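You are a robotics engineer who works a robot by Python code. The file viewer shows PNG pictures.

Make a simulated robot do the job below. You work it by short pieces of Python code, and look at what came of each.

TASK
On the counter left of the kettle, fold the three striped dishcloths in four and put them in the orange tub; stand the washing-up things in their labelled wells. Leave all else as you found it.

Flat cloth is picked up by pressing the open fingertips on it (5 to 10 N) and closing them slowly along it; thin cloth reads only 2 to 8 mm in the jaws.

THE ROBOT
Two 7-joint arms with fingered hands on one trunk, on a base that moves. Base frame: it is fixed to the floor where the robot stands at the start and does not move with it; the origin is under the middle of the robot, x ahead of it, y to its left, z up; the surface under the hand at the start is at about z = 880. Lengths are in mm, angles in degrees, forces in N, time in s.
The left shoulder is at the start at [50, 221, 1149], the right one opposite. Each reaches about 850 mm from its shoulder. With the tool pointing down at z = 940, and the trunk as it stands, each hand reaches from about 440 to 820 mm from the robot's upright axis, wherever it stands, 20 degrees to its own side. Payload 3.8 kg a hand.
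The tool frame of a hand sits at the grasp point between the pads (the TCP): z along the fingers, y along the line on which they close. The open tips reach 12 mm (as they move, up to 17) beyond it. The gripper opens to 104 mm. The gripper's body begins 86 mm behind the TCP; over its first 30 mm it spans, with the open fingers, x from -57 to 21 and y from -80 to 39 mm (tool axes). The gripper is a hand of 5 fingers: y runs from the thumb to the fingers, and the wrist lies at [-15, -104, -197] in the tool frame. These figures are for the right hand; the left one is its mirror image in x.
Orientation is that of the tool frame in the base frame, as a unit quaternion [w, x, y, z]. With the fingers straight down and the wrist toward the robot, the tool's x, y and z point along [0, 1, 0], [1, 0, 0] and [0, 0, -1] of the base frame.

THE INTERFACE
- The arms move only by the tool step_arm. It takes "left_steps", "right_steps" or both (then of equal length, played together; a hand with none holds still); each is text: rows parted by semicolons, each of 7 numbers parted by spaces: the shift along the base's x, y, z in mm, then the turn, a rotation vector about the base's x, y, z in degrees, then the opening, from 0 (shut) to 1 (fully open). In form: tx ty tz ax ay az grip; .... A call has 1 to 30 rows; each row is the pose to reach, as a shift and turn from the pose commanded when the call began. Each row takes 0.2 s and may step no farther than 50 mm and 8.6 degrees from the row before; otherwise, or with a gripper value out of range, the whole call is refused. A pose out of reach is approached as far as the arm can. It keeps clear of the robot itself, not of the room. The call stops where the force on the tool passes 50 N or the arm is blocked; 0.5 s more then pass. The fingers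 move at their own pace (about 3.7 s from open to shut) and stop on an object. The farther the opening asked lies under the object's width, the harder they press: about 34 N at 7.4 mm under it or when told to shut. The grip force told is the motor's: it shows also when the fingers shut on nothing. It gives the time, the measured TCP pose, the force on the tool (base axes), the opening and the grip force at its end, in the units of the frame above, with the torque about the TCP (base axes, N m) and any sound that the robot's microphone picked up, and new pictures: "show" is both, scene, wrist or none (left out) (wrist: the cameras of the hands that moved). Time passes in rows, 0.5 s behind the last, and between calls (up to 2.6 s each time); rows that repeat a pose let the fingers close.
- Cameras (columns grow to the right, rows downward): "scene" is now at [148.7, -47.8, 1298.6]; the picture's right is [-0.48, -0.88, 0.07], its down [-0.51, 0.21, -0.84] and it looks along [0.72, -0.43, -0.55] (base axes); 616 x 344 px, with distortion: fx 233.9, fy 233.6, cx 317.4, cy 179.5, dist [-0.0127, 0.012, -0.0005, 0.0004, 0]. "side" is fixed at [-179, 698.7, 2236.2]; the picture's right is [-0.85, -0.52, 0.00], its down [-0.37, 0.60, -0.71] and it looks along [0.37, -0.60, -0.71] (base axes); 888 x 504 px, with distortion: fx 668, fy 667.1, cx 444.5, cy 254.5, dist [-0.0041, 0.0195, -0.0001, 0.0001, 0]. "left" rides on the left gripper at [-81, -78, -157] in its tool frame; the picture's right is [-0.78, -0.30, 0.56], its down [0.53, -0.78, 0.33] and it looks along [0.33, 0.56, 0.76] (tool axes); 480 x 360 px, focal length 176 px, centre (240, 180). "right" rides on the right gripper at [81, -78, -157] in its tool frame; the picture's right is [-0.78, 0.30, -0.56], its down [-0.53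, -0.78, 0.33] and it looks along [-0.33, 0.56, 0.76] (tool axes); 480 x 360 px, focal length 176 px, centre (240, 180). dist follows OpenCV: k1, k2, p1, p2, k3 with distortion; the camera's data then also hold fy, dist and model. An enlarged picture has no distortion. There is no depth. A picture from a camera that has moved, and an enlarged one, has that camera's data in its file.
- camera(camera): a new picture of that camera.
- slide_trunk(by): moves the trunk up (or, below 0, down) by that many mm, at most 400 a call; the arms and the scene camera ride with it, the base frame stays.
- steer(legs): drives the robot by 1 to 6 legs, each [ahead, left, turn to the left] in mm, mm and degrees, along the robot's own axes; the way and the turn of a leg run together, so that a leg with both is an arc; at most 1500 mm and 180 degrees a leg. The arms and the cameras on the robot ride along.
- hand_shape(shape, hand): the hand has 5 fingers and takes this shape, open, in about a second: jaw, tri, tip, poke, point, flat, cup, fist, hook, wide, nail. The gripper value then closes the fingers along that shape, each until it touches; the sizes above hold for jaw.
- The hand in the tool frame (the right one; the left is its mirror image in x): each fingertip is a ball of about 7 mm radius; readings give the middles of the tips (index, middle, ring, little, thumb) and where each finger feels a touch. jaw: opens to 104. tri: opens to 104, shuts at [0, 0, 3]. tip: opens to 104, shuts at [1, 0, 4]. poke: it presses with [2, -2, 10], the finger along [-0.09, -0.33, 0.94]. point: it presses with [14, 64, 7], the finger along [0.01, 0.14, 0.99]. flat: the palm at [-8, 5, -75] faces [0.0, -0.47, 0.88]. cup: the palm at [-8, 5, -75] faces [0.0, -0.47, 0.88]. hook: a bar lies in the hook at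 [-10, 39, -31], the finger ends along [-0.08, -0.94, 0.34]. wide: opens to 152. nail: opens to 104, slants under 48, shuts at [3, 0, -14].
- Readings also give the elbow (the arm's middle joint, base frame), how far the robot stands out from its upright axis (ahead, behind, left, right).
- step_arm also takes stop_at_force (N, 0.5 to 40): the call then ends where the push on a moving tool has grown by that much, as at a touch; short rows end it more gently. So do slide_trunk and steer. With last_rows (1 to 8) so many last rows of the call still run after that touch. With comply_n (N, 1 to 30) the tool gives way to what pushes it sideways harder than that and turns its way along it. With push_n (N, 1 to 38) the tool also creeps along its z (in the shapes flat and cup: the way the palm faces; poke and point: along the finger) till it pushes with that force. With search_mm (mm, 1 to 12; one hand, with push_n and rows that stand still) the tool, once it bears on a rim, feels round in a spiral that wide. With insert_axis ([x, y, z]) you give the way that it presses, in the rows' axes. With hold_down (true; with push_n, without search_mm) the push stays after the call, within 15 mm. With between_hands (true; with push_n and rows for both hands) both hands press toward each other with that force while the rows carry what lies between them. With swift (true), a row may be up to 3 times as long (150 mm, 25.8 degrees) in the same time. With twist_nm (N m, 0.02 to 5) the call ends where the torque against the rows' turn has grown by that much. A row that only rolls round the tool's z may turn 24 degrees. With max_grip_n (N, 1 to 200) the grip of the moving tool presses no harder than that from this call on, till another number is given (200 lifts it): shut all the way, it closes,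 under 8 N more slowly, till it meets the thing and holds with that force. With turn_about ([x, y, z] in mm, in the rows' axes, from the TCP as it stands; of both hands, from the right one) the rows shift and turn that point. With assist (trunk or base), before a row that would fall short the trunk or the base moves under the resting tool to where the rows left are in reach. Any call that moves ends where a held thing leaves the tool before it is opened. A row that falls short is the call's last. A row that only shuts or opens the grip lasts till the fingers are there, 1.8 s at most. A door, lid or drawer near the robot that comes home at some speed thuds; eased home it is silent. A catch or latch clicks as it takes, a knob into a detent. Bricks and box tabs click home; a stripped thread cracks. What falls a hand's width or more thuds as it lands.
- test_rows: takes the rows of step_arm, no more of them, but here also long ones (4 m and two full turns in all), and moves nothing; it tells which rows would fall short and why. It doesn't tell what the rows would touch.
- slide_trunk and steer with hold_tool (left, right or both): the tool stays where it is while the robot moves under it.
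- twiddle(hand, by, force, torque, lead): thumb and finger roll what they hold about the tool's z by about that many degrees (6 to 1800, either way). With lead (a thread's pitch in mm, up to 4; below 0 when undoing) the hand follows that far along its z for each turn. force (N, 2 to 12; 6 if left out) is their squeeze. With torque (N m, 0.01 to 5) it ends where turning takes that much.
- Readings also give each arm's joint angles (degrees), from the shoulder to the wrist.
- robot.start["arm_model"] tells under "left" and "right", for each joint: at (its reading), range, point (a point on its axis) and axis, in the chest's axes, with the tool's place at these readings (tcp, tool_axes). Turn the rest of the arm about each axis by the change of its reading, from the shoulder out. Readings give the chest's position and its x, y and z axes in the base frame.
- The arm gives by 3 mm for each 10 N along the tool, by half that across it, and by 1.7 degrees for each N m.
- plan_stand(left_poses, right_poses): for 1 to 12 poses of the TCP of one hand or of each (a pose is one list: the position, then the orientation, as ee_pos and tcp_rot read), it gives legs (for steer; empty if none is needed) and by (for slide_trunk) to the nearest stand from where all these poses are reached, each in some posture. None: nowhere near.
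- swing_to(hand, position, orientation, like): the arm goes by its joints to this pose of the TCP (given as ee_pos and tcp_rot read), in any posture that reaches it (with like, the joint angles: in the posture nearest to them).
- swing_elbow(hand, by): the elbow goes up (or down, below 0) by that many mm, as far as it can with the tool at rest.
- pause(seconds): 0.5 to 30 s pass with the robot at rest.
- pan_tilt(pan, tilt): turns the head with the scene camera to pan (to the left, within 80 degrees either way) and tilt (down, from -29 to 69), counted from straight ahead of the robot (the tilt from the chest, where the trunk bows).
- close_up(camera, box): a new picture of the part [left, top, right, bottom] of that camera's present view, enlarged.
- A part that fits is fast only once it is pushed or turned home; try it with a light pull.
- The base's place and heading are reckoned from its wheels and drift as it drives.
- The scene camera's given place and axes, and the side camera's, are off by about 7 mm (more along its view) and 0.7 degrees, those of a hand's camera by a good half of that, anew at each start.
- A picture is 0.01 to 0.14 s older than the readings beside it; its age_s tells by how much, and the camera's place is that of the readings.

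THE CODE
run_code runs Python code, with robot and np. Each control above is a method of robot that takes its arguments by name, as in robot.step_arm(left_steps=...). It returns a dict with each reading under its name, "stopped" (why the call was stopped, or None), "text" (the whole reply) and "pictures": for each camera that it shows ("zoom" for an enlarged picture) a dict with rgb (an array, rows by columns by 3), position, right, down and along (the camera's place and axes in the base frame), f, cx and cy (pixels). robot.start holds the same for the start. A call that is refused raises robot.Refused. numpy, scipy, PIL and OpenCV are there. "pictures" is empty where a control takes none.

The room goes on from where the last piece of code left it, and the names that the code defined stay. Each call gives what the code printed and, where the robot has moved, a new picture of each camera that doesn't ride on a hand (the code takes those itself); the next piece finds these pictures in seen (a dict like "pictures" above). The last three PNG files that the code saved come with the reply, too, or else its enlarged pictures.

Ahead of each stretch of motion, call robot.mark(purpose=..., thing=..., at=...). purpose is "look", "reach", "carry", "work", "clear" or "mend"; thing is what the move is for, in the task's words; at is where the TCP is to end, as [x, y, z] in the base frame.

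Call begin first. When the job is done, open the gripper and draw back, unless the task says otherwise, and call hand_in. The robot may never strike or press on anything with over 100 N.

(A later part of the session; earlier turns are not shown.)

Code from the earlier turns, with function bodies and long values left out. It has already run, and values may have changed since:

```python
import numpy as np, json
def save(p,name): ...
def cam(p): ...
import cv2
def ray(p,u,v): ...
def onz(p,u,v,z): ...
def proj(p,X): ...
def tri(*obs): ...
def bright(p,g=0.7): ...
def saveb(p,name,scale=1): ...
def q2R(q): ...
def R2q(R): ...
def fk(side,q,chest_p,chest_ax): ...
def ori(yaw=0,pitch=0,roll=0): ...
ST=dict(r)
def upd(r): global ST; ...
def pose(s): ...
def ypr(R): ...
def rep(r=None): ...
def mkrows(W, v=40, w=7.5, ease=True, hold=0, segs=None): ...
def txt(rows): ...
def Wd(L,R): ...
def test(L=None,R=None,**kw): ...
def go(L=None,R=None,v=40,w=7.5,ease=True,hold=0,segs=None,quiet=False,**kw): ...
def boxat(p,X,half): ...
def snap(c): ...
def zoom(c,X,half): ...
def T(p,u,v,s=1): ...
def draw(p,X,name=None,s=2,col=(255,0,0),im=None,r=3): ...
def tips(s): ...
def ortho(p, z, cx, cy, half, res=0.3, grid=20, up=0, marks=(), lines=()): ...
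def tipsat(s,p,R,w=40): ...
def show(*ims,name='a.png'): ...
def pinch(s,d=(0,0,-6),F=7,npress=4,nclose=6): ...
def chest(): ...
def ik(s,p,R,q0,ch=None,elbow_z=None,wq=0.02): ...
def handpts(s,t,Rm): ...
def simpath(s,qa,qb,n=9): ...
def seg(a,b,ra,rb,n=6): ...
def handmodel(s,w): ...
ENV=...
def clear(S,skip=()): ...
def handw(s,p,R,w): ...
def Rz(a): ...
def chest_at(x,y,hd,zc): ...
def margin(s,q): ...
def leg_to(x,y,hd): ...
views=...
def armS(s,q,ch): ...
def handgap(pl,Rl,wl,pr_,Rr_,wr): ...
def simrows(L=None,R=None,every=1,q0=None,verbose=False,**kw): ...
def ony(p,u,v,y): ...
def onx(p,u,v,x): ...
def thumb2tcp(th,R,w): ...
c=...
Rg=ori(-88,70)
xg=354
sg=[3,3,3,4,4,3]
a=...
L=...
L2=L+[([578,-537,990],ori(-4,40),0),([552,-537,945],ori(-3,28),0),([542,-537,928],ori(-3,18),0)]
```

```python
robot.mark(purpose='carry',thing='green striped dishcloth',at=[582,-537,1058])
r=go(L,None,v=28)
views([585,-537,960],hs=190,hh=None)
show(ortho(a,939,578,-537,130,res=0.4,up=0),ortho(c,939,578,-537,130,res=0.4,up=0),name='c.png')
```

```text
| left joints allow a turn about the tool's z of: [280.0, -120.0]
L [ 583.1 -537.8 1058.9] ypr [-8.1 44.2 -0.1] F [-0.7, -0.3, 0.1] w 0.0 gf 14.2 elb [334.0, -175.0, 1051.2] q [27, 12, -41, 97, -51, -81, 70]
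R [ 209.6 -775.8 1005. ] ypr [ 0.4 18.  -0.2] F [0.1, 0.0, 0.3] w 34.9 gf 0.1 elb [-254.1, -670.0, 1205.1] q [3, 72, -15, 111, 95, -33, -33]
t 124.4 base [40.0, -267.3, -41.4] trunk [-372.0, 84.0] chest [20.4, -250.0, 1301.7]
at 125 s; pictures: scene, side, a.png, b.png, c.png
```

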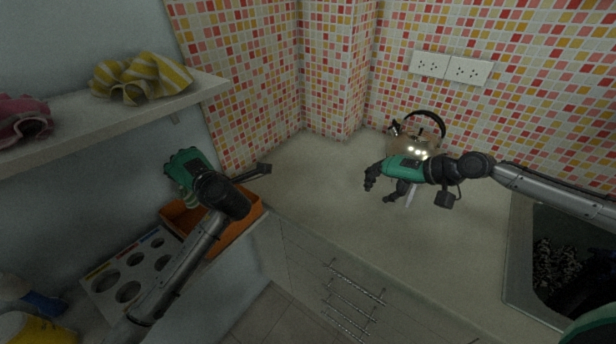

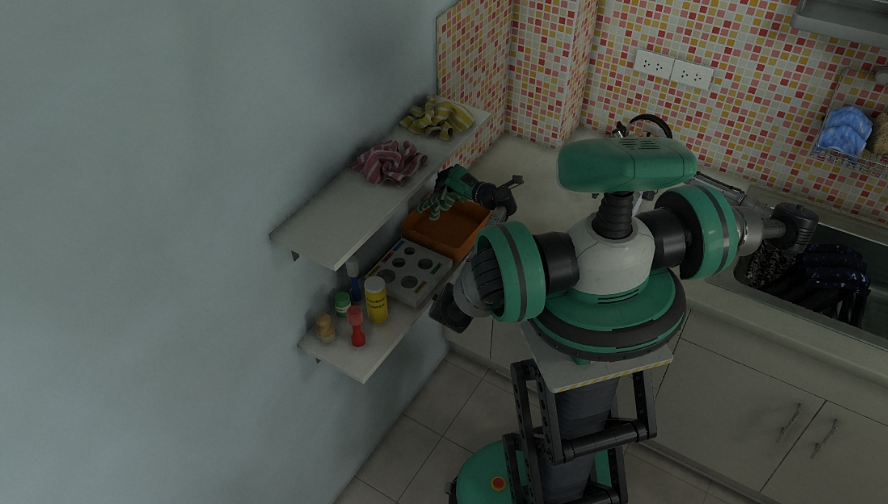

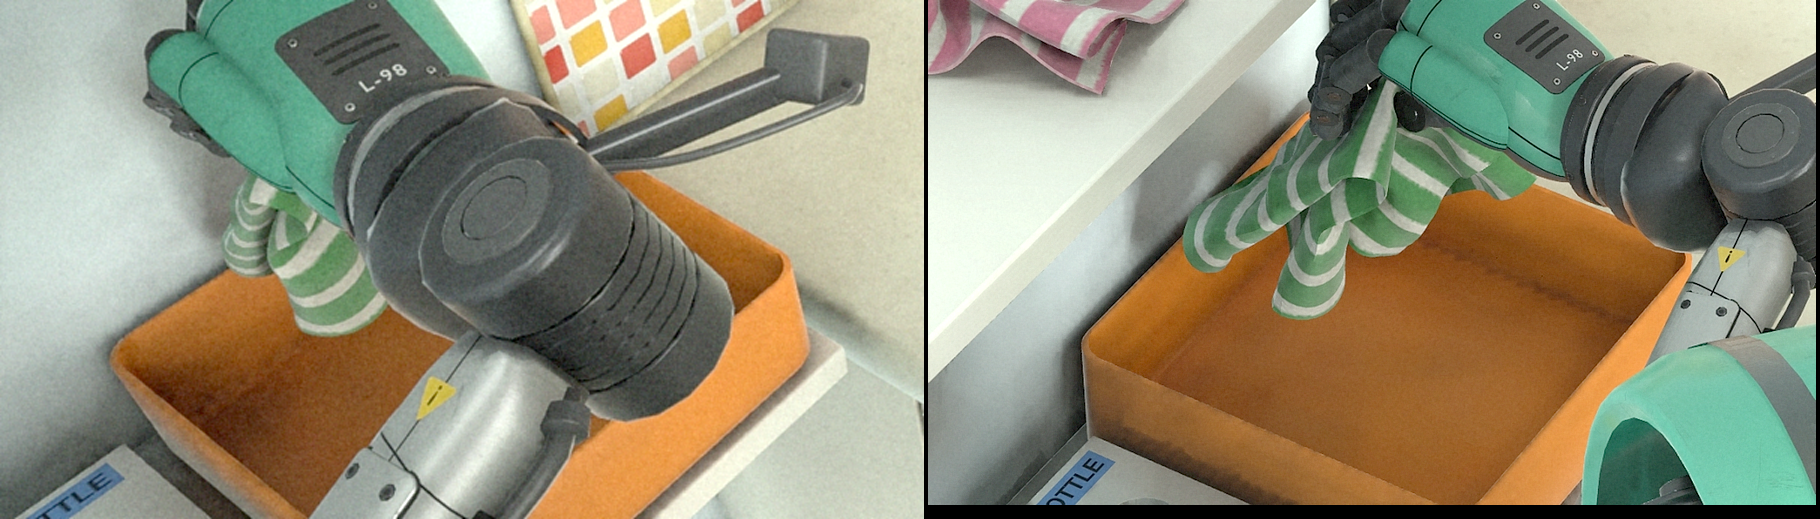

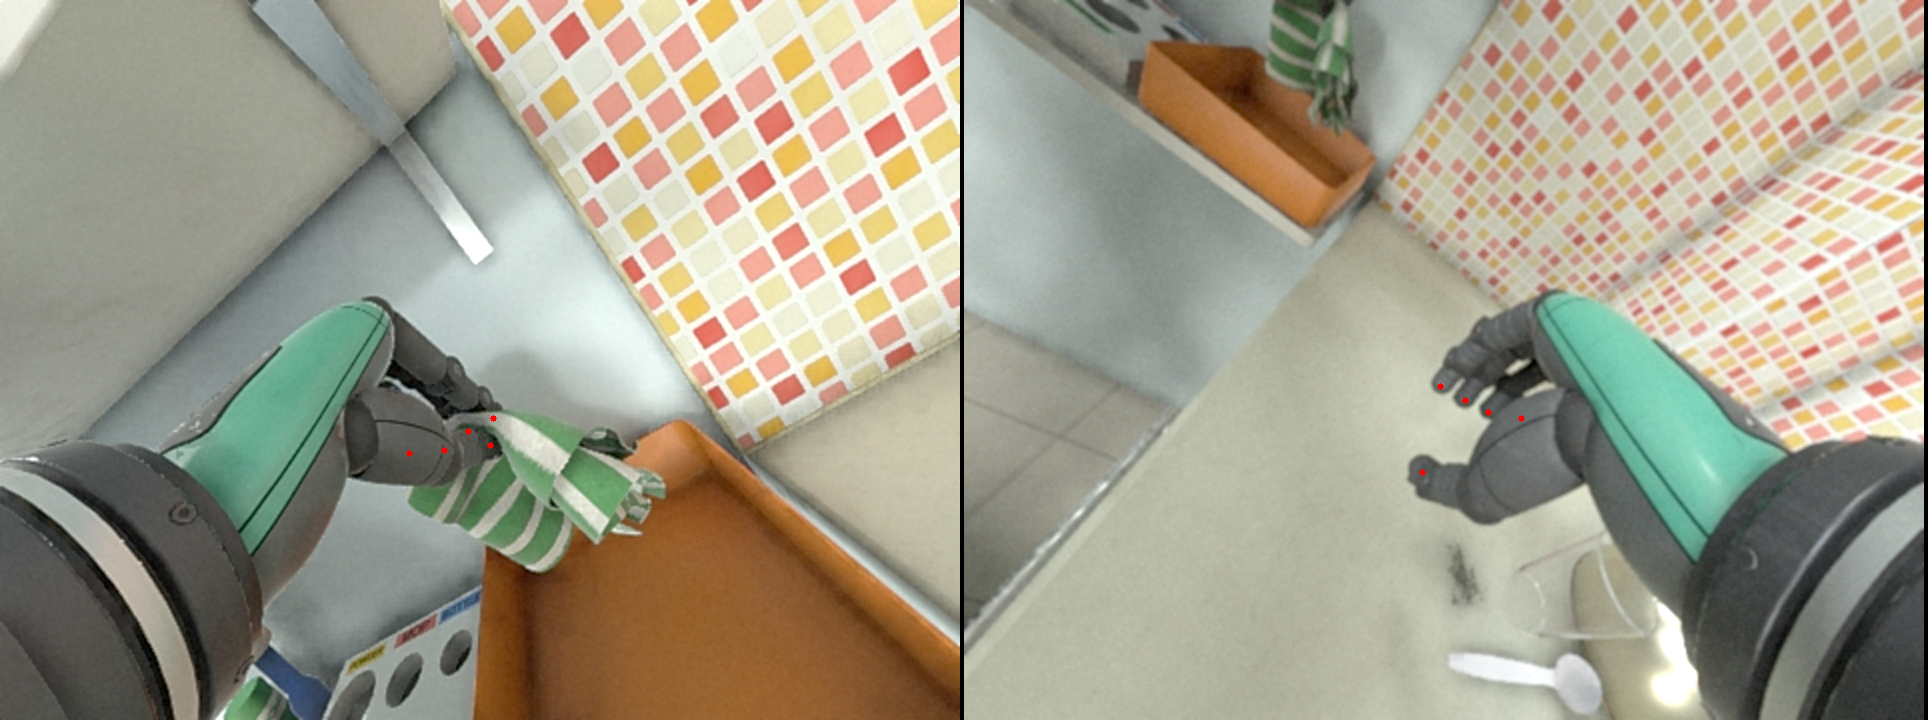

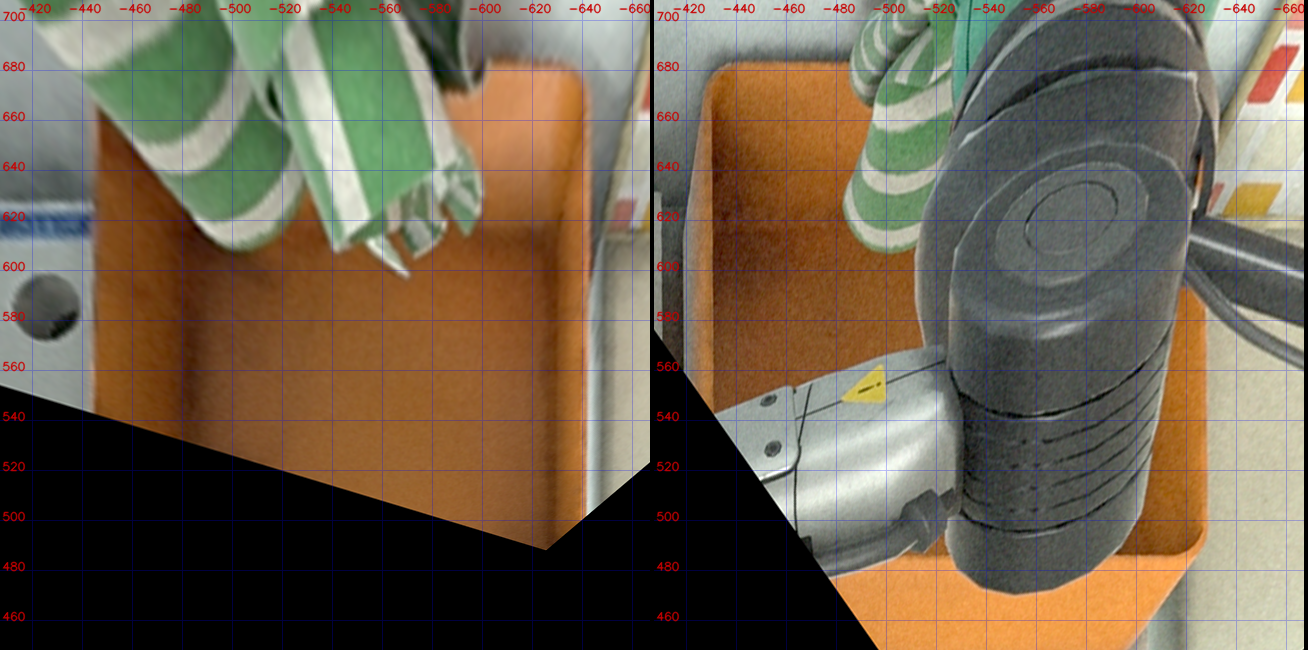

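```python
X=[610,-540,1000]
a=zoom('left',X,110); b=zoom('right',X,130); d=zoom('side',X,130)
show(draw(a,tips('left'),s=1.8),draw(b,tips('left'),s=1.8)); draw(d,tips('left'),s=1.3,name='b.png');
```

```text
at 125 s; pictures: a.png, b.png
```

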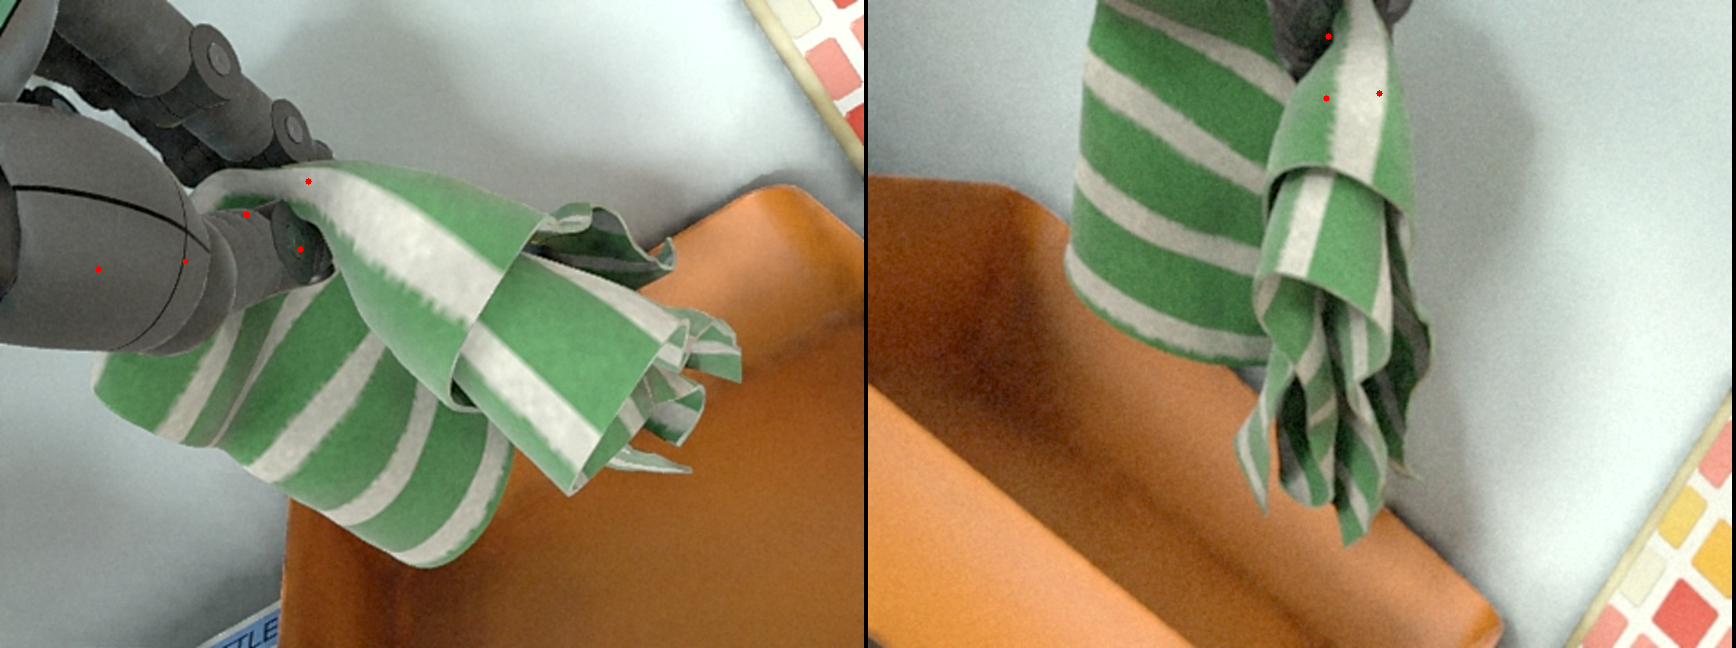

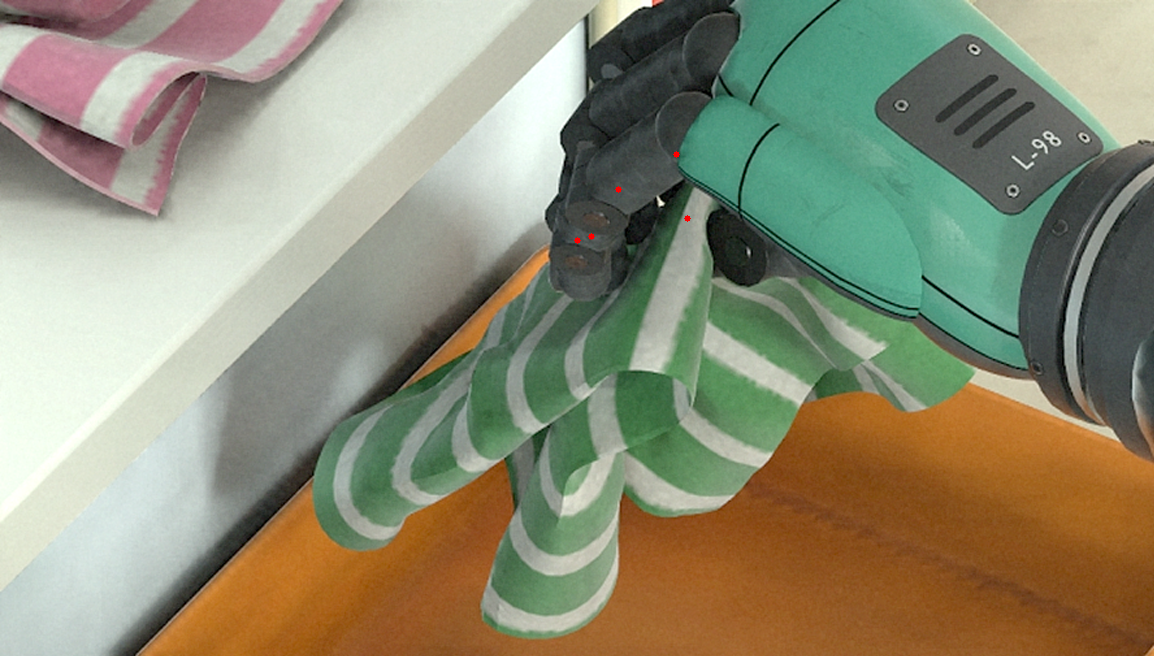

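```python
print('bottom corner',tri(T(a,692,470,1.8),T(b,1267-868,513,1.8)))
print('3rd corner',tri(T(a,741,381,1.8),T(b,1347-868,545,1.8)))
print('top corner',tri(T(a,676,270,1.8),T(b,1420-868,478,1.8)))
print('spine right',tri(T(a,600,440,1.8),T(b,1282-868,275,1.8)))
print('lower leaf fold end',tri(T(a,425,567,1.8),T(b,1075-868,285,1.8),T(d,535,637,1.3)))
print('upper leaf fold end',tri(T(c,245/1.5,275/1.5),T(d,365,551,1.3)))
print('tub BR',tri(T(a,785,186,1.8),T(b,1497-868,620,1.8)))
```

```text
bottom corner (array([ 577.8, -570. ,  954.1]), [4.9, 4.9])
3rd corner (array([ 586.5, -590.9,  960.1]), [4.1, 4.1])
top corner (array([ 595.7, -596. ,  987.2]), [1.5, 1.5])
spine right (array([ 513.6, -569.2, 1025.7]), [5.9, 5.9])
lower leaf fold end (array([ 593.7, -494.9,  955.3]), [8.6, 8.3, 4.9])
upper leaf fold end (array([ 626.3, -474.2,  977.9]), [1.9, 1.9])
tub BR (array([ 644.3, -632.1,  956.3]), [4.4, 4.4])
at 125 s; pictures: none, as the robot has not moved
```

```python
ENV['tubF']=([484,-643,877],[489,-445,941]); ENV['tubB']=([678,-643,877],[684,-445,941]); ENV['tubL']=([484,-449,877],[684,-444,941]); ENV['tubR']=([484,-644,877],[684,-639,941])
yt=-545
L=[([618,yt,1030],ori(-4,44),0),([626,yt,988],ori(-2,44),0),([600,yt,958],ori(-2,42),0),([566,yt,935],ori(-2,33),0),([552,yt,924],ori(-2,26),0)]
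res=simrows(L,None,v=18,every=1)
if test(L,None,v=18) and res['left'][1]>6:
    robot.mark(purpose='carry',thing='green striped dishcloth',at=[552,yt,924])
    r=go(L,None,v=18)
    X=[580,-545,905]
    a=zoom('left',X,130); b=zoom('right',X,130); d=zoom('side',X,140); c=zoom('scene',X,140)
    show(draw(a,tips('left'),s=1.8),draw(b,tips('left'),s=1.8)); show(draw(d,tips('left'),s=1),draw(c,tips('left'),s=1.45),name='b.png')
```

```text
left arm [('tubF', (84, 6)), ('tubL', (104, 6))] hand [('tubF', (1, 11, 43)), ('brk2', (25, 2, 8)), ('lshelf', (33, 11, 36))] mrg 26 elb [ 298. -203. 1042.]
12 rows: every row is in reach
at 125 s; pictures: scene, side
```

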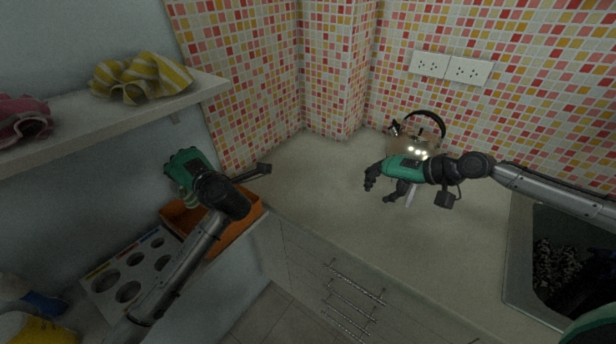

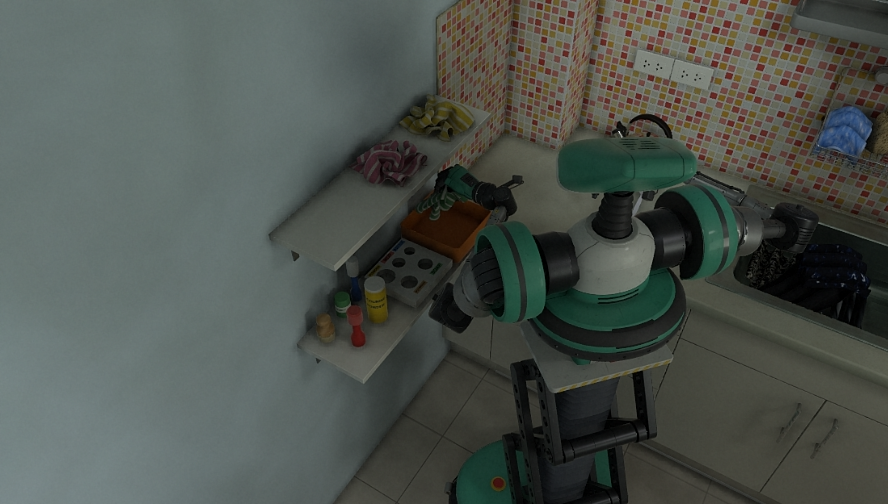

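```python
L=[([618,yt,1030],ori(-4,44),0),([626,yt,988],ori(-2,44),0),([602,yt,958],ori(-2,38),0),([570,yt,937],ori(-2,25),0),([556,yt,926],ori(-2,16),0)]
res=simrows(L,None,v=18,every=1)
if test(L,None,v=18) and res['left'][1]>8:
    robot.mark(purpose='carry',thing='green striped dishcloth',at=[556,yt,926])
    r=go(L,None,v=18)
    X=[580,-545,905]
    a=zoom('left',X,130); b=zoom('right',X,130); d=zoom('side',X,140); c=zoom('scene',X,140)
    show(draw(a,tips('left'),s=1.8),draw(b,tips('left'),s=1.8)); show(draw(d,tips('left'),s=1),draw(c,tips('left'),s=1.45),name='b.png')
```

```text
left arm [('tubF', (87, 6)), ('tubL', (106, 6))] hand [('tubF', (15, 11, 43)), ('brk2', (25, 2, 8)), ('lshelf', (36, 11, 36))] mrg 25 elb [ 304. -213. 1048.]
12 rows: every row is in reach
  | left joints allow a turn about the tool's z of: [170.0, -70.0]
L [ 554.9 -544.7  925.1] ypr [-1.9 15.8  0.1] F [-0.1, 0.0, 0.0] w 0.0 gf 14.0 elb [331.1, -204.1, 1058.2] q [31, 7, -40, 81, -27, -86, 75]
R [ 209.7 -775.7 1004.9] ypr [ 0.4 18.  -0.2] F [-0.3, -0.1, 0.1] w 34.9 gf 0.0 elb [-254.1, -670.0, 1205.1] q [3, 72, -15, 111, 95, -33, -33]
t 127.8 base [40.0, -267.3, -41.4] trunk [-372.0, 84.0] chest [20.4, -249.9, 1301.6]
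at 128 s; pictures: scene, side, a.png, b.png
```

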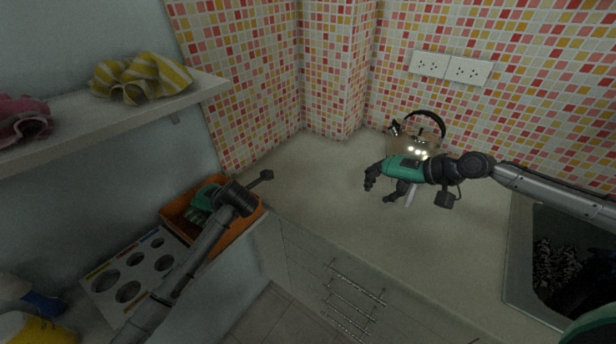

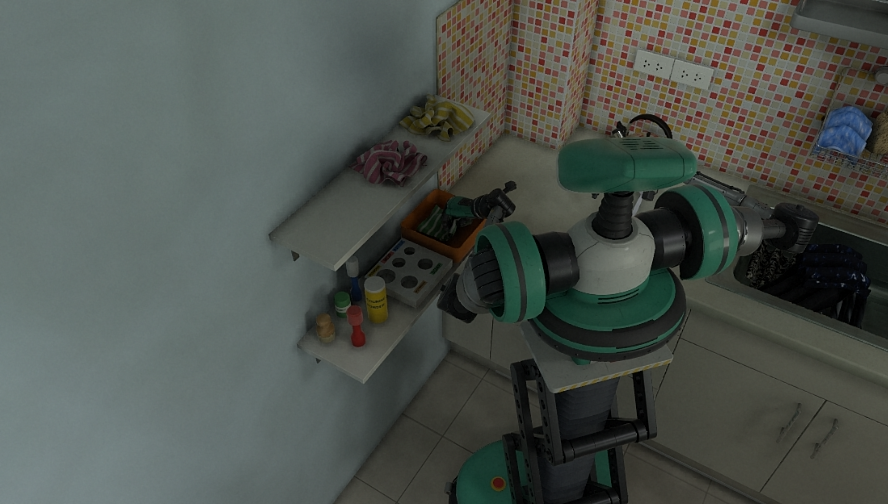

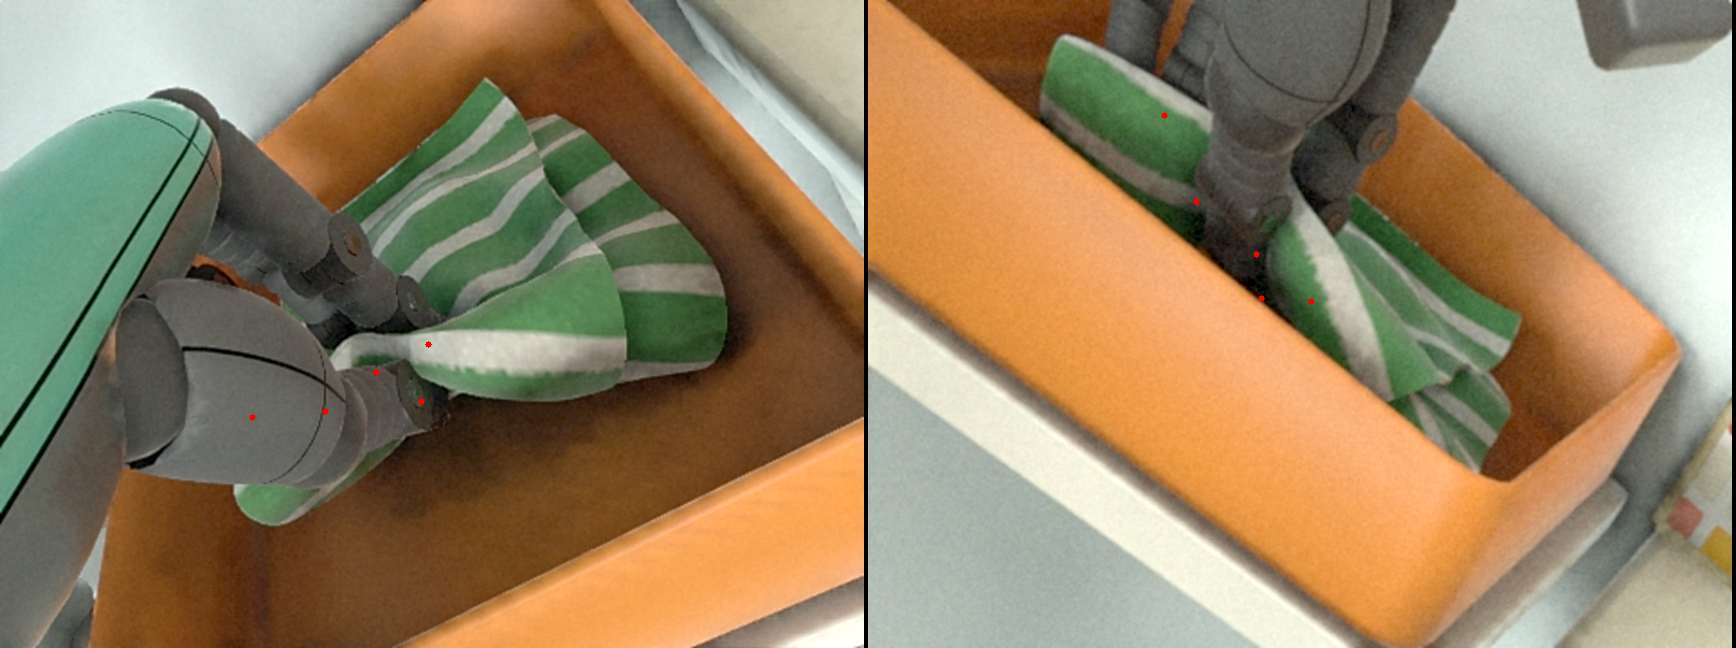

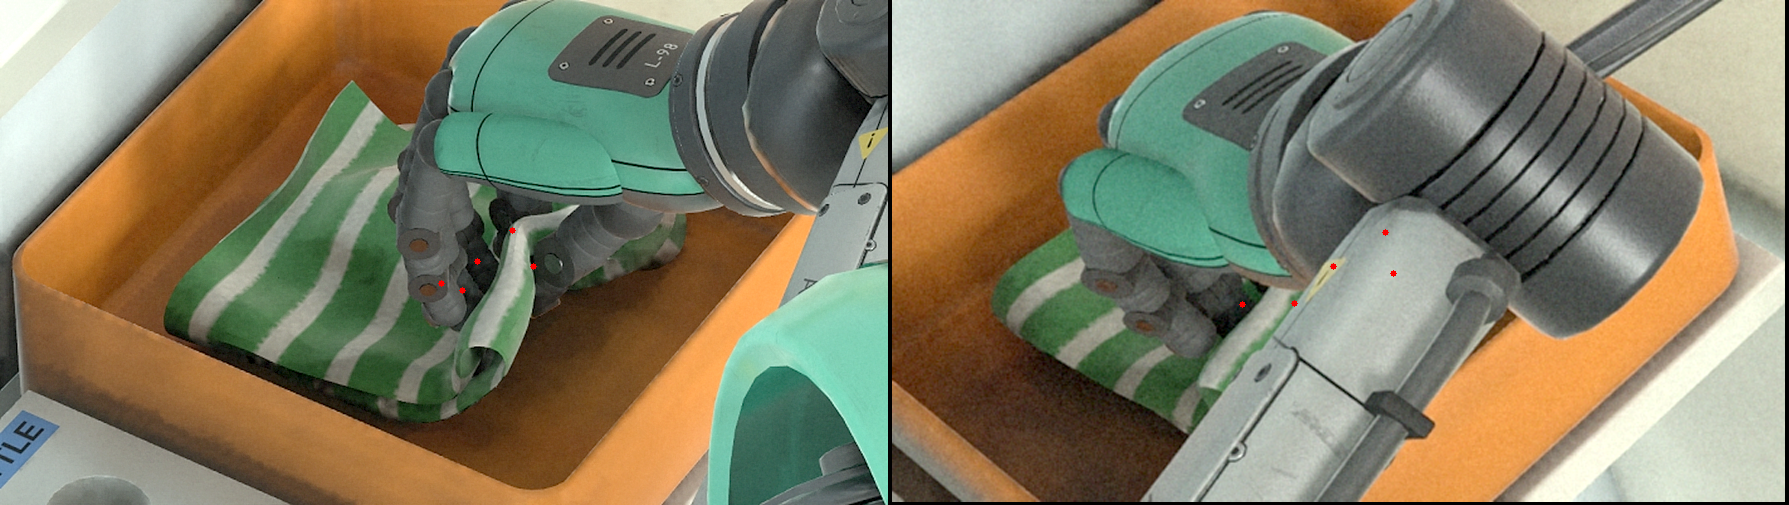

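```python
L=[([551,yt,926],ori(-2,10),0.16),([545,yt,932],ori(-2,6),0.30),([537,yt,960],ori(-4,10),0.34),([505,-560,1010],ori(-12,22),0.34)]
sg=[3,3,2,3]
res=simrows(L,None,v=22,segs=sg)
if test(L,None,v=22,segs=sg) and res['left'][1]>6:
    robot.mark(purpose='clear',thing='green striped dishcloth',at=[505,-560,1010])
    r=go(L,None,v=22,segs=sg)
    X=[580,-545,895]
    a=zoom('left',X,150); d=zoom('side',X,140); c=zoom('scene',X,140)
    show(draw(a,tips('left'),s=1.8),ortho(d,890,580,-540,120,res=0.37)); show(bright(d),draw(c,tips('left'),s=1.45),name='b.png')
```

```text
left arm [('ushelf', (102, 7)), ('tubF', (124, 0))] hand [('tubF', (10, 6, 38)), ('lshelf', (35, 0, 36)), ('tubL', (45, 0, 27))] mrg 22 elb [ 336. -195. 1057.]
12 rows: every row is in reach
  | left joints allow a turn about the tool's z of: [250.0, -60.0]
L [ 504.5 -560.  1010.9] ypr [-11.8  22.4  -0.2] F [-0.4, 0.0, 0.1] w 34.9 gf 0.0 elb [345.0, -193.1, 1062.9] q [32, 11, -48, 99, -27, -94, 69]
R [ 209.6 -775.7 1005. ] ypr [ 0.4 18.  -0.2] F [0.0, -0.1, 0.0] w 34.9 gf 0.0 elb [-254.1, -670.0, 1205.1] q [3, 72, -15, 111, 95, -33, -33]
t 130.5 base [40.0, -267.3, -41.4] trunk [-372.0, 84.0] chest [20.3, -249.9, 1302.0]
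at 131 s; pictures: scene, side, a.png, b.png
```

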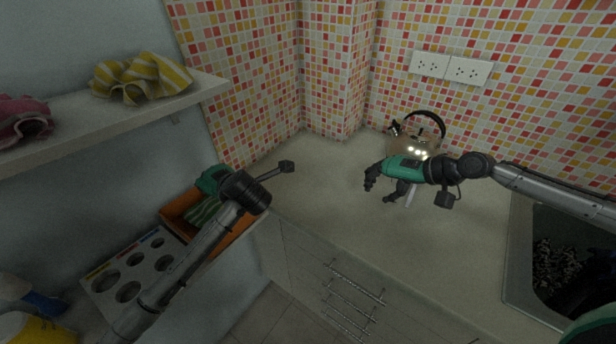

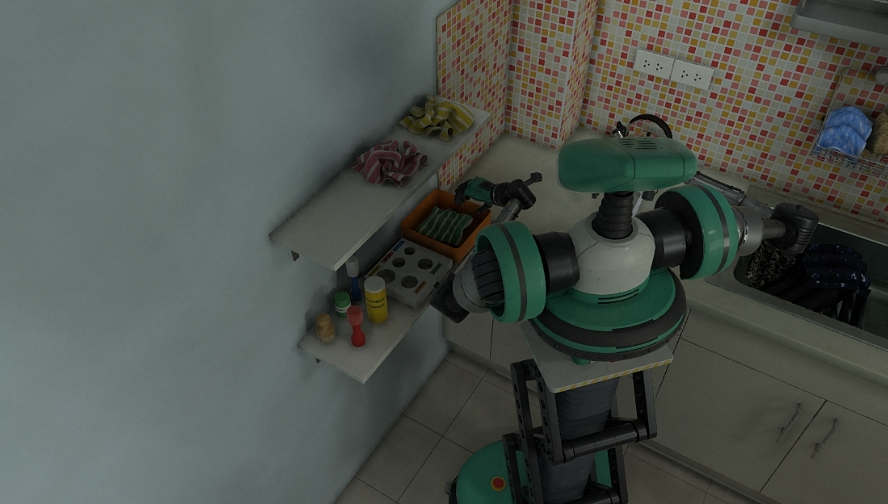

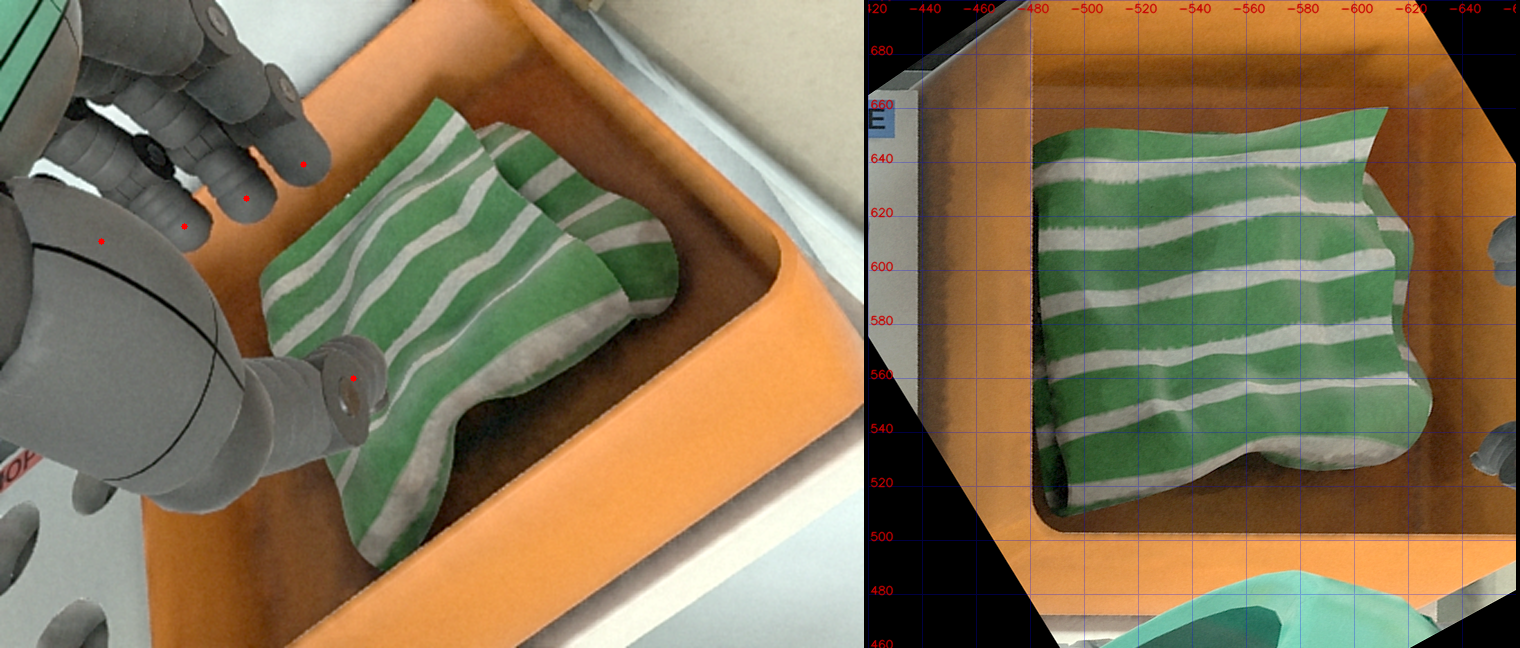

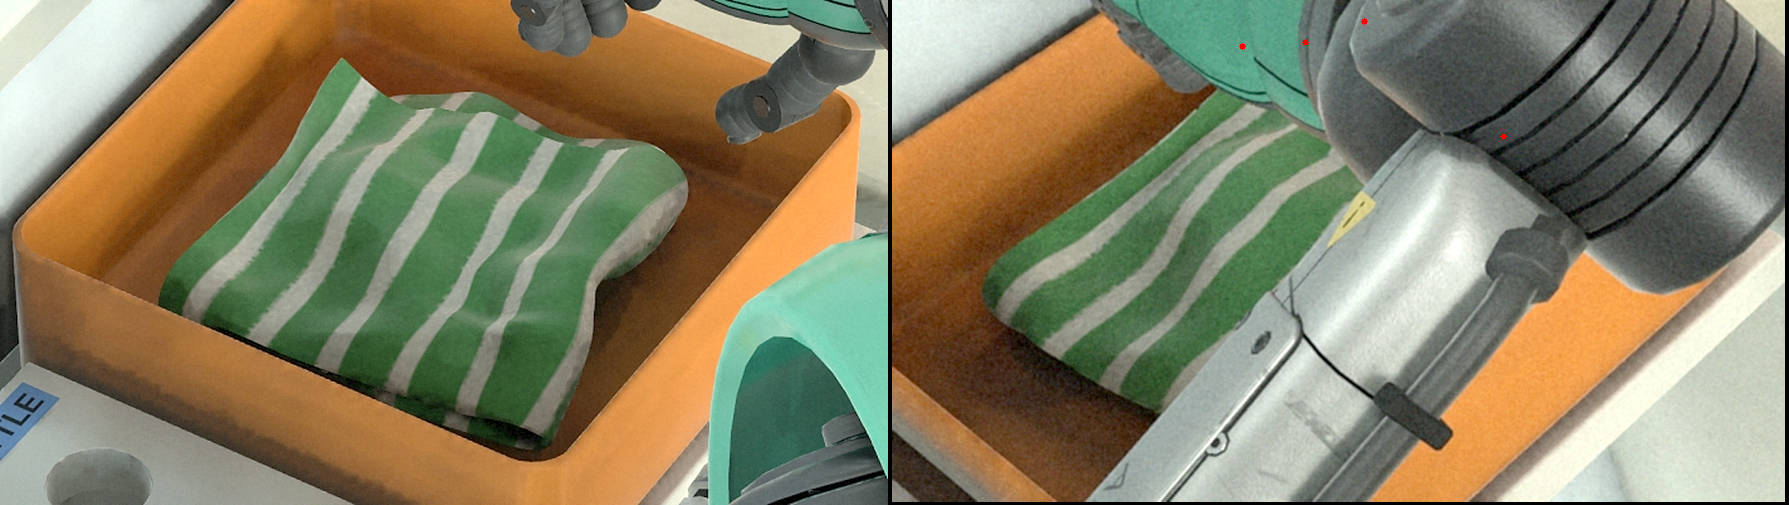

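```python
print('top corner',tri(T(a,436,98,1.8),T(d,343,59)))
print('stripe5 end',tri(T(a,572,238,1.8),T(d,628,148)))
print('stripe3 end',tri(T(a,494,168,1.8),T(d,487,113)))
print('spine left',tri(T(a,378,570,1.8),T(d,548,440)))
a2=zoom('left',[590,-595,900],70); b=zoom('right',[580,-560,905],100)
show(cv2.resize(bright(a2),None,fx=2,fy=2,interpolation=cv2.INTER_CUBIC),cv2.resize(bright(b),None,fx=2,fy=2,interpolation=cv2.INTER_CUBIC))
```

```text
top corner (array([ 648.4, -592.4,  914.8]), [4.1, 4.1])
stripe5 end (array([ 547.8, -601.2,  916.2]), [4.1, 4.1])
stripe3 end (array([ 595.7, -594.5,  914.2]), [4.2, 4.2])
spine left (array([ 514.6, -494.7,  891.4]), [4.4, 4.4])
at 131 s; pictures: a.png
```

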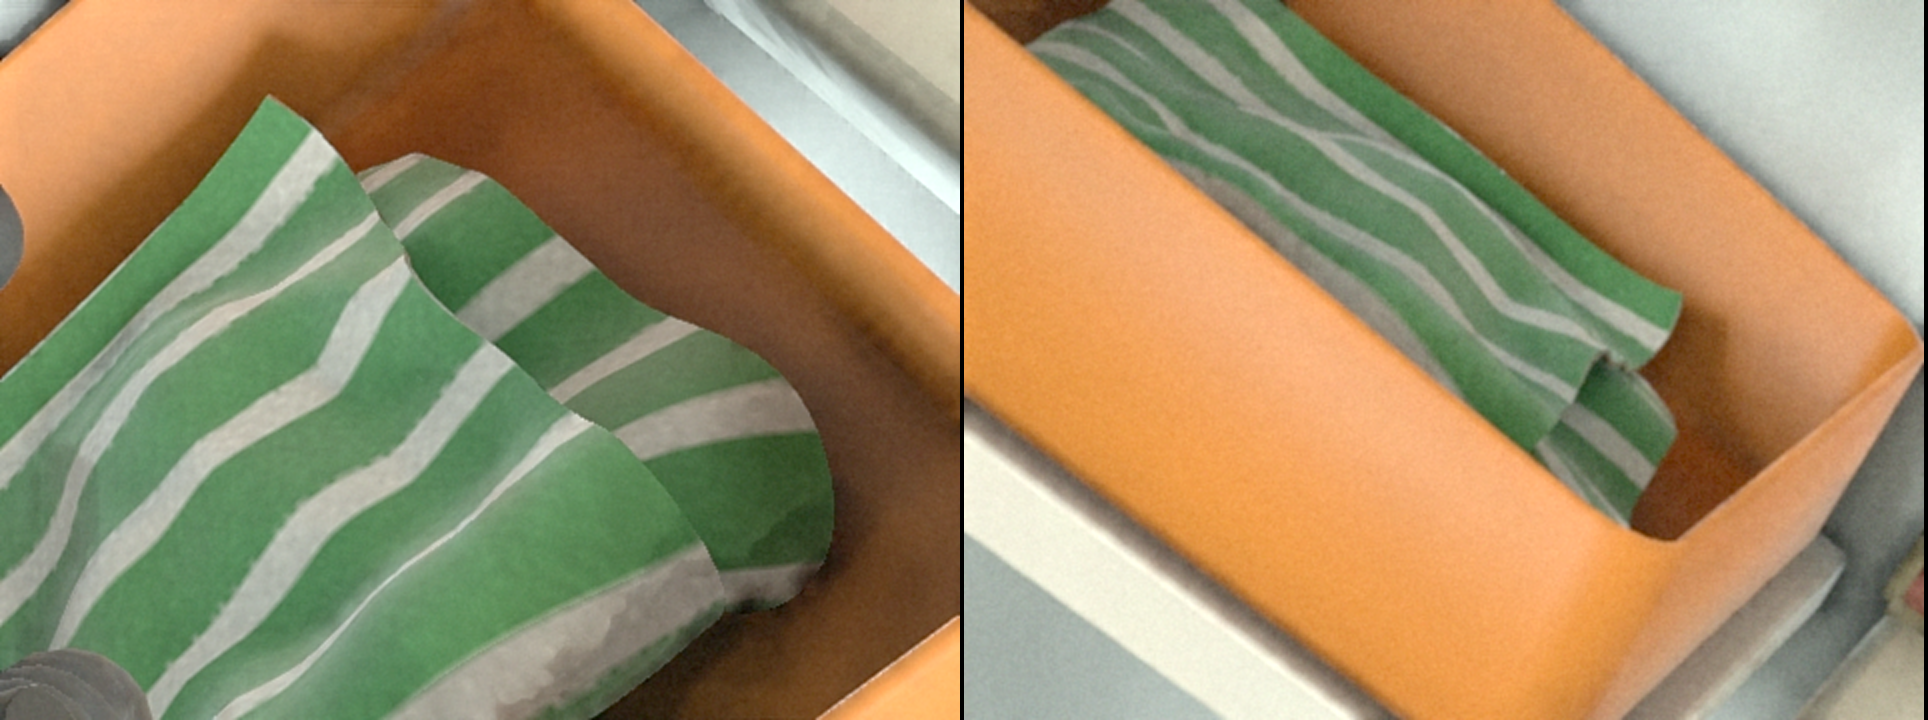

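```python
p1=robot.close_up(camera='side',box=[335,128,445,198])['pictures']['zoom']; saveb(p1,'a.png',1.5)
keys=[('left',[550,-268,1270],ori(0,2)),('left',[530,-170,1325],ori(-12,5)),('right',[545,-350,1270],ori(15,2)),('right',[520,-340,1270],ori(70,2)),('right',[486,-330,1250],ori(55,62)*Rz(-22)),('left',[400,-210,1410],ori(-18,18)),('right',[400,-410,1410],ori(18,18))]
for st_ in [(-30,-290,0,1302),(-30,-290,0,1372),(0,-290,0,1302)]:
    ch=chest_at(*st_); print(st_)
    for s,p,R in keys:
        q,e=ik(s,np.array(p,float),R,np.array([80,25,-55,90,50,-90,45.]) if s=='left' else np.array([80,50,-45,100,80,-70,10.]),ch)
        P=fk(s,q,*ch)[0]
        print('   ',s[0],p,'err %.0f'%e,'d %.0f'%np.linalg.norm(P[5]-P[1]),'mrg %.0f'%margin(s,q),q.round(0),'elb',P[3].round(0),list(clear(armS(s,q,ch)).items())[0])
```

```text
(-30, -290, 0, 1302)
    l [550, -268, 1270] err 0 d 509 mrg 17 [ 89.  16. -57.  81.  47. -98.  50.] elb [ 281.  -15. 1300.] ('ushelf', (158, 9))
    l [530, -170, 1325] err 0 d 476 mrg 18 [ 89.  32. -48.  91.  58. -97.  33.] elb [ 253.   66. 1302.] ('ushelf', (194, 9))
    r [545, -350, 1270] err 0 d 492 mrg 27 [ 91.  28. -61.  87.  61. -88.  37.] elb [ 264. -623. 1308.] ('ushelf', (165, 10))
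    r [520, -340, 1270] err 0 d 533 mrg 28 [ 87.  25. -52.  73.  90. -87. -24.] elb [ 267. -615. 1294.] ('ushelf', (139, 10))
    r [486, -330, 1250] err 0 d 415 mrg 36 [ 32.  27. -14. 108. 102. -49. -66.] elb [ 146. -638. 1085.] ('ushelf', (55, 13))
    l [400, -210, 1410] err 0 d 379 mrg 9 [  93.   34.  -39.  116.   64. -106.   46.] elb [ 245.   79. 1325.] ('ushelf', (218, 5))
    r [400, -410, 1410] err 0 d 373 mrg 19 [ 99.  48. -45. 118.  74. -96.  45.] elb [ 202. -712. 1344.] ('ushelf', (265, 5))
(-30, -290, 0, 1372)
    l [550, -268, 1270] err 0 d 503 mrg 23 [ 80.  18. -61.  83.  43. -92.  52.] elb [ 264.   -5. 1336.] ('ushelf', (169, 13))
    l [530, -170, 1325] err 0 d 461 mrg 26 [ 78.  35. -51.  96.  55. -89.  35.] elb [ 230.   81. 1340.] ('ushelf', (215, 9))
    r [545, -350, 1270] err 0 d 485 mrg 33 [ 81.  29. -63.  89.  56. -82.  38.] elb [ 246. -630. 1344.] ('ushelf', (168, 13))
    r [520, -340, 1270] err 0 d 528 mrg 34 [ 78.  27. -54.  75.  89. -81. -27.] elb [ 248. -622. 1332.] ('wall', (143, 13))
    r [486, -330, 1250] err 0 d 440 mrg 43 [ 23.  22. -12. 101. 105. -52. -79.] elb [ 112. -616. 1132.] ('ushelf', (55, 13))
    l [400, -210, 1410] err 0 d 343 mrg 17 [ 80.  40. -42. 124.  59. -98.  48.] elb [ 216.  104. 1354.] ('ushelf', (259, 5))
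    r [400, -410, 1410] err 0 d 336 mrg 18 [ 85.  53. -46. 126.  68. -89.  47.] elb [ 173. -732. 1376.] ('ushelf', (305, 5))
(0, -290, 0, 1302)
    l [550, -268, 1270] err 0 d 483 mrg 13 [  88.   18.  -57.   89.   48. -102.   54.] elb [ 309.   -3. 1294.] ('ushelf', (141, 5))
    l [530, -170, 1325] err 0 d 450 mrg 15 [  87.   34.  -46.   99.   60. -100.   37.] elb [ 277.   78. 1298.] ('ushelf', (180, 8))
    r [545, -350, 1270] err 0 d 465 mrg 24 [ 90.  31. -60.  95.  62. -91.  41.] elb [ 288. -637. 1304.] ('ushelf', (156, 9))
    r [520, -340, 1270] err 0 d 504 mrg 28 [ 86.  29. -51.  83.  92. -87. -18.] elb [ 289. -634. 1286.] ('ushelf', (129, 9))
    r [486, -330, 1250] err 0 d 385 mrg 29 [ 27.  29. -12. 115. 101. -48. -63.] elb [ 156. -648. 1078.] ('ushelf', (55, 13))
    l [400, -210, 1410] err 0 d 359 mrg 6 [  93.   34.  -37.  121.   66. -109.   50.] elb [ 273.   81. 1328.] ('ushelf', (192, 5))
    r [400, -410, 1410] err 0 d 352 mrg 17 [100.  49. -44. 122.  77. -98.  49.] elb [ 224. -719. 1348.] ('ushelf', (247, 5))
at 131 s; pictures: a.png
```

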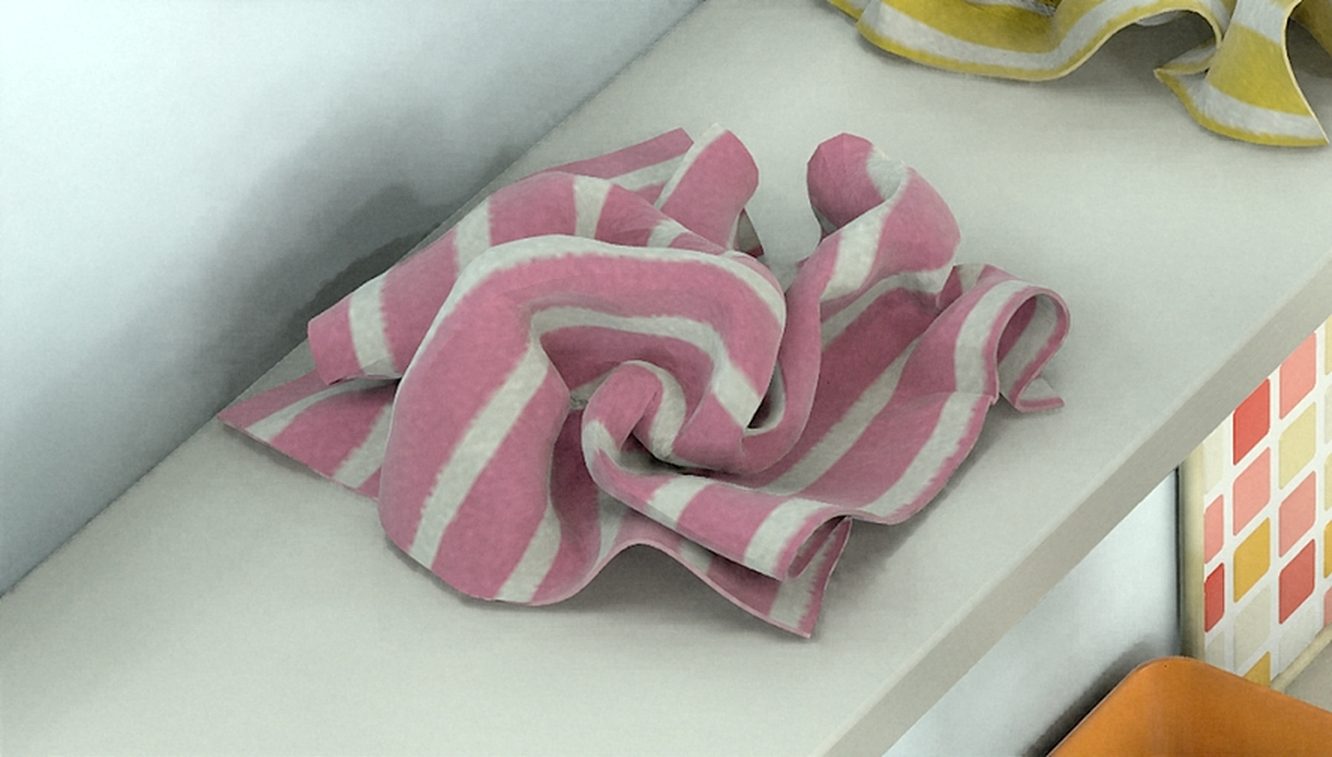

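```python
L=[([430,-555,1070],ori(-25,25),0.40)]
Rr=[([195,-740,1075],ori(-10,18),0.40)]
res=simrows(L,Rr,v=30)
def sweep(x,y,hd,n=8):
    bx,by,bh=ST['robot x, y, heading']; leg=leg_to(x,y,hd); out={}
    pts={}
    for s in('left','right'):
        p,R=pose(s); pts[s]=np.vstack([handw(s,p,R,ST[s+'_gripper_width']),armS(s,np.array(ST[s+'_joint angles']),chest())])
    px,py,h=bx,by,bh
    for i in range(n*4):
        dd=Rz(h+leg[2]/(n*8)).apply([leg[0]/(n*4),leg[1]/(n*4),0]); px+=dd[0];py+=dd[1];h+=leg[2]/(n*4)
        if i%4==3:
            for s,S_ in pts.items():
                Q=S_.copy(); Q[:,:3]=Rz(h-bh).apply(Q[:,:3]-[bx,by,0])+[px,py,0]
                for k,v in clear(Q).items(): out[(s,k)]=min(out.get((s,k),(999,)),(v[0],i//4,v[1]))
    o=sorted(out.items(),key=lambda kv:kv[1])[:4]; print('sweep',o); return o[0][1][0]
if test(L,Rr,v=30) and res['left'][0]>25:
    robot.mark(purpose='reach',thing='pink striped dishcloth',at=[550,-268,1300])
    r=go(L,Rr,v=30)
    if sweep(-30,-290,0)>25:
        r=robot.steer(legs=[leg_to(-30,-290,0)]); rep(r)
```

```text
left arm [('powder', (129, 3)), ('ushelf', (147, 0))] hand [('tubF', (57, 0, 36)), ('brk2', (90, 0, 16)), ('ushelf', (93, 3, 57))] mrg 17 elb [ 347. -179. 1060.]
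right arm [('glass', (223, 0)), ('kettle', (232, 0))] hand [('counter', (116, 0, 36)), ('glass', (130, 0, 27)), ('handles', (210, 0, 36))] mrg 15 elb [-269. -675. 1345.]
5 rows: every row is in reach
  | left joints allow a turn about the tool's z of: [270.0, -50.0]
  | right joints allow a turn about the tool's z of: [140.0, 0.0]
L [ 430.7 -554.5 1069.3] ypr [-25.3  24.8   0.1] F [-0.2, -0.2, 0.2] w 41.0 gf 0.1 elb [347.9, -177.9, 1060.9] q [31, 14, -52, 116, -25, -98, 60]
R [ 195.  -739.4 1075.4] ypr [-10.2  18.   -0.2] F [0.3, -0.1, 0.5] w 41.0 gf 0.0 elb [-266.9, -674.9, 1354.0] q [5, 102, -22, 130, 66, -14, 24]
t 132.6 base [40.0, -267.3, -41.4] trunk [-372.0, 84.0] chest [20.3, -249.6, 1302.4]
sweep [(('left', 'ushelf'), (78, 2, 57)), (('left', 'powder'), (83, 7, 9)), (('right', 'ushelf'), (100, 7, 35)), (('left', 'tubF'), (114, 2, 36))]
L [ 452.5 -252.7 1069.2] ypr [15.4 24.9  0.1] F [-0.3, -0.3, 0.2] w 41.0 gf 0.2 elb [144.9, -20.0, 1061.1] q [31, 14, -52, 116, -25, -98, 60]
R [ 393.1 -545.7 1075.5] ypr [30.3 18.   0. ] F [0.0, 0.3, 0.2] w 41.0 gf 0.0 elb [1.0, -797.0, 1354.1] q [5, 102, -22, 130, 66, -14, 25]
t 134.9 base [-34.4, -290.4, -0.5] trunk [-373.0, 84.0] chest [-57.7, -288.0, 1302.4]
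at 135 s; pictures: scene, side
```

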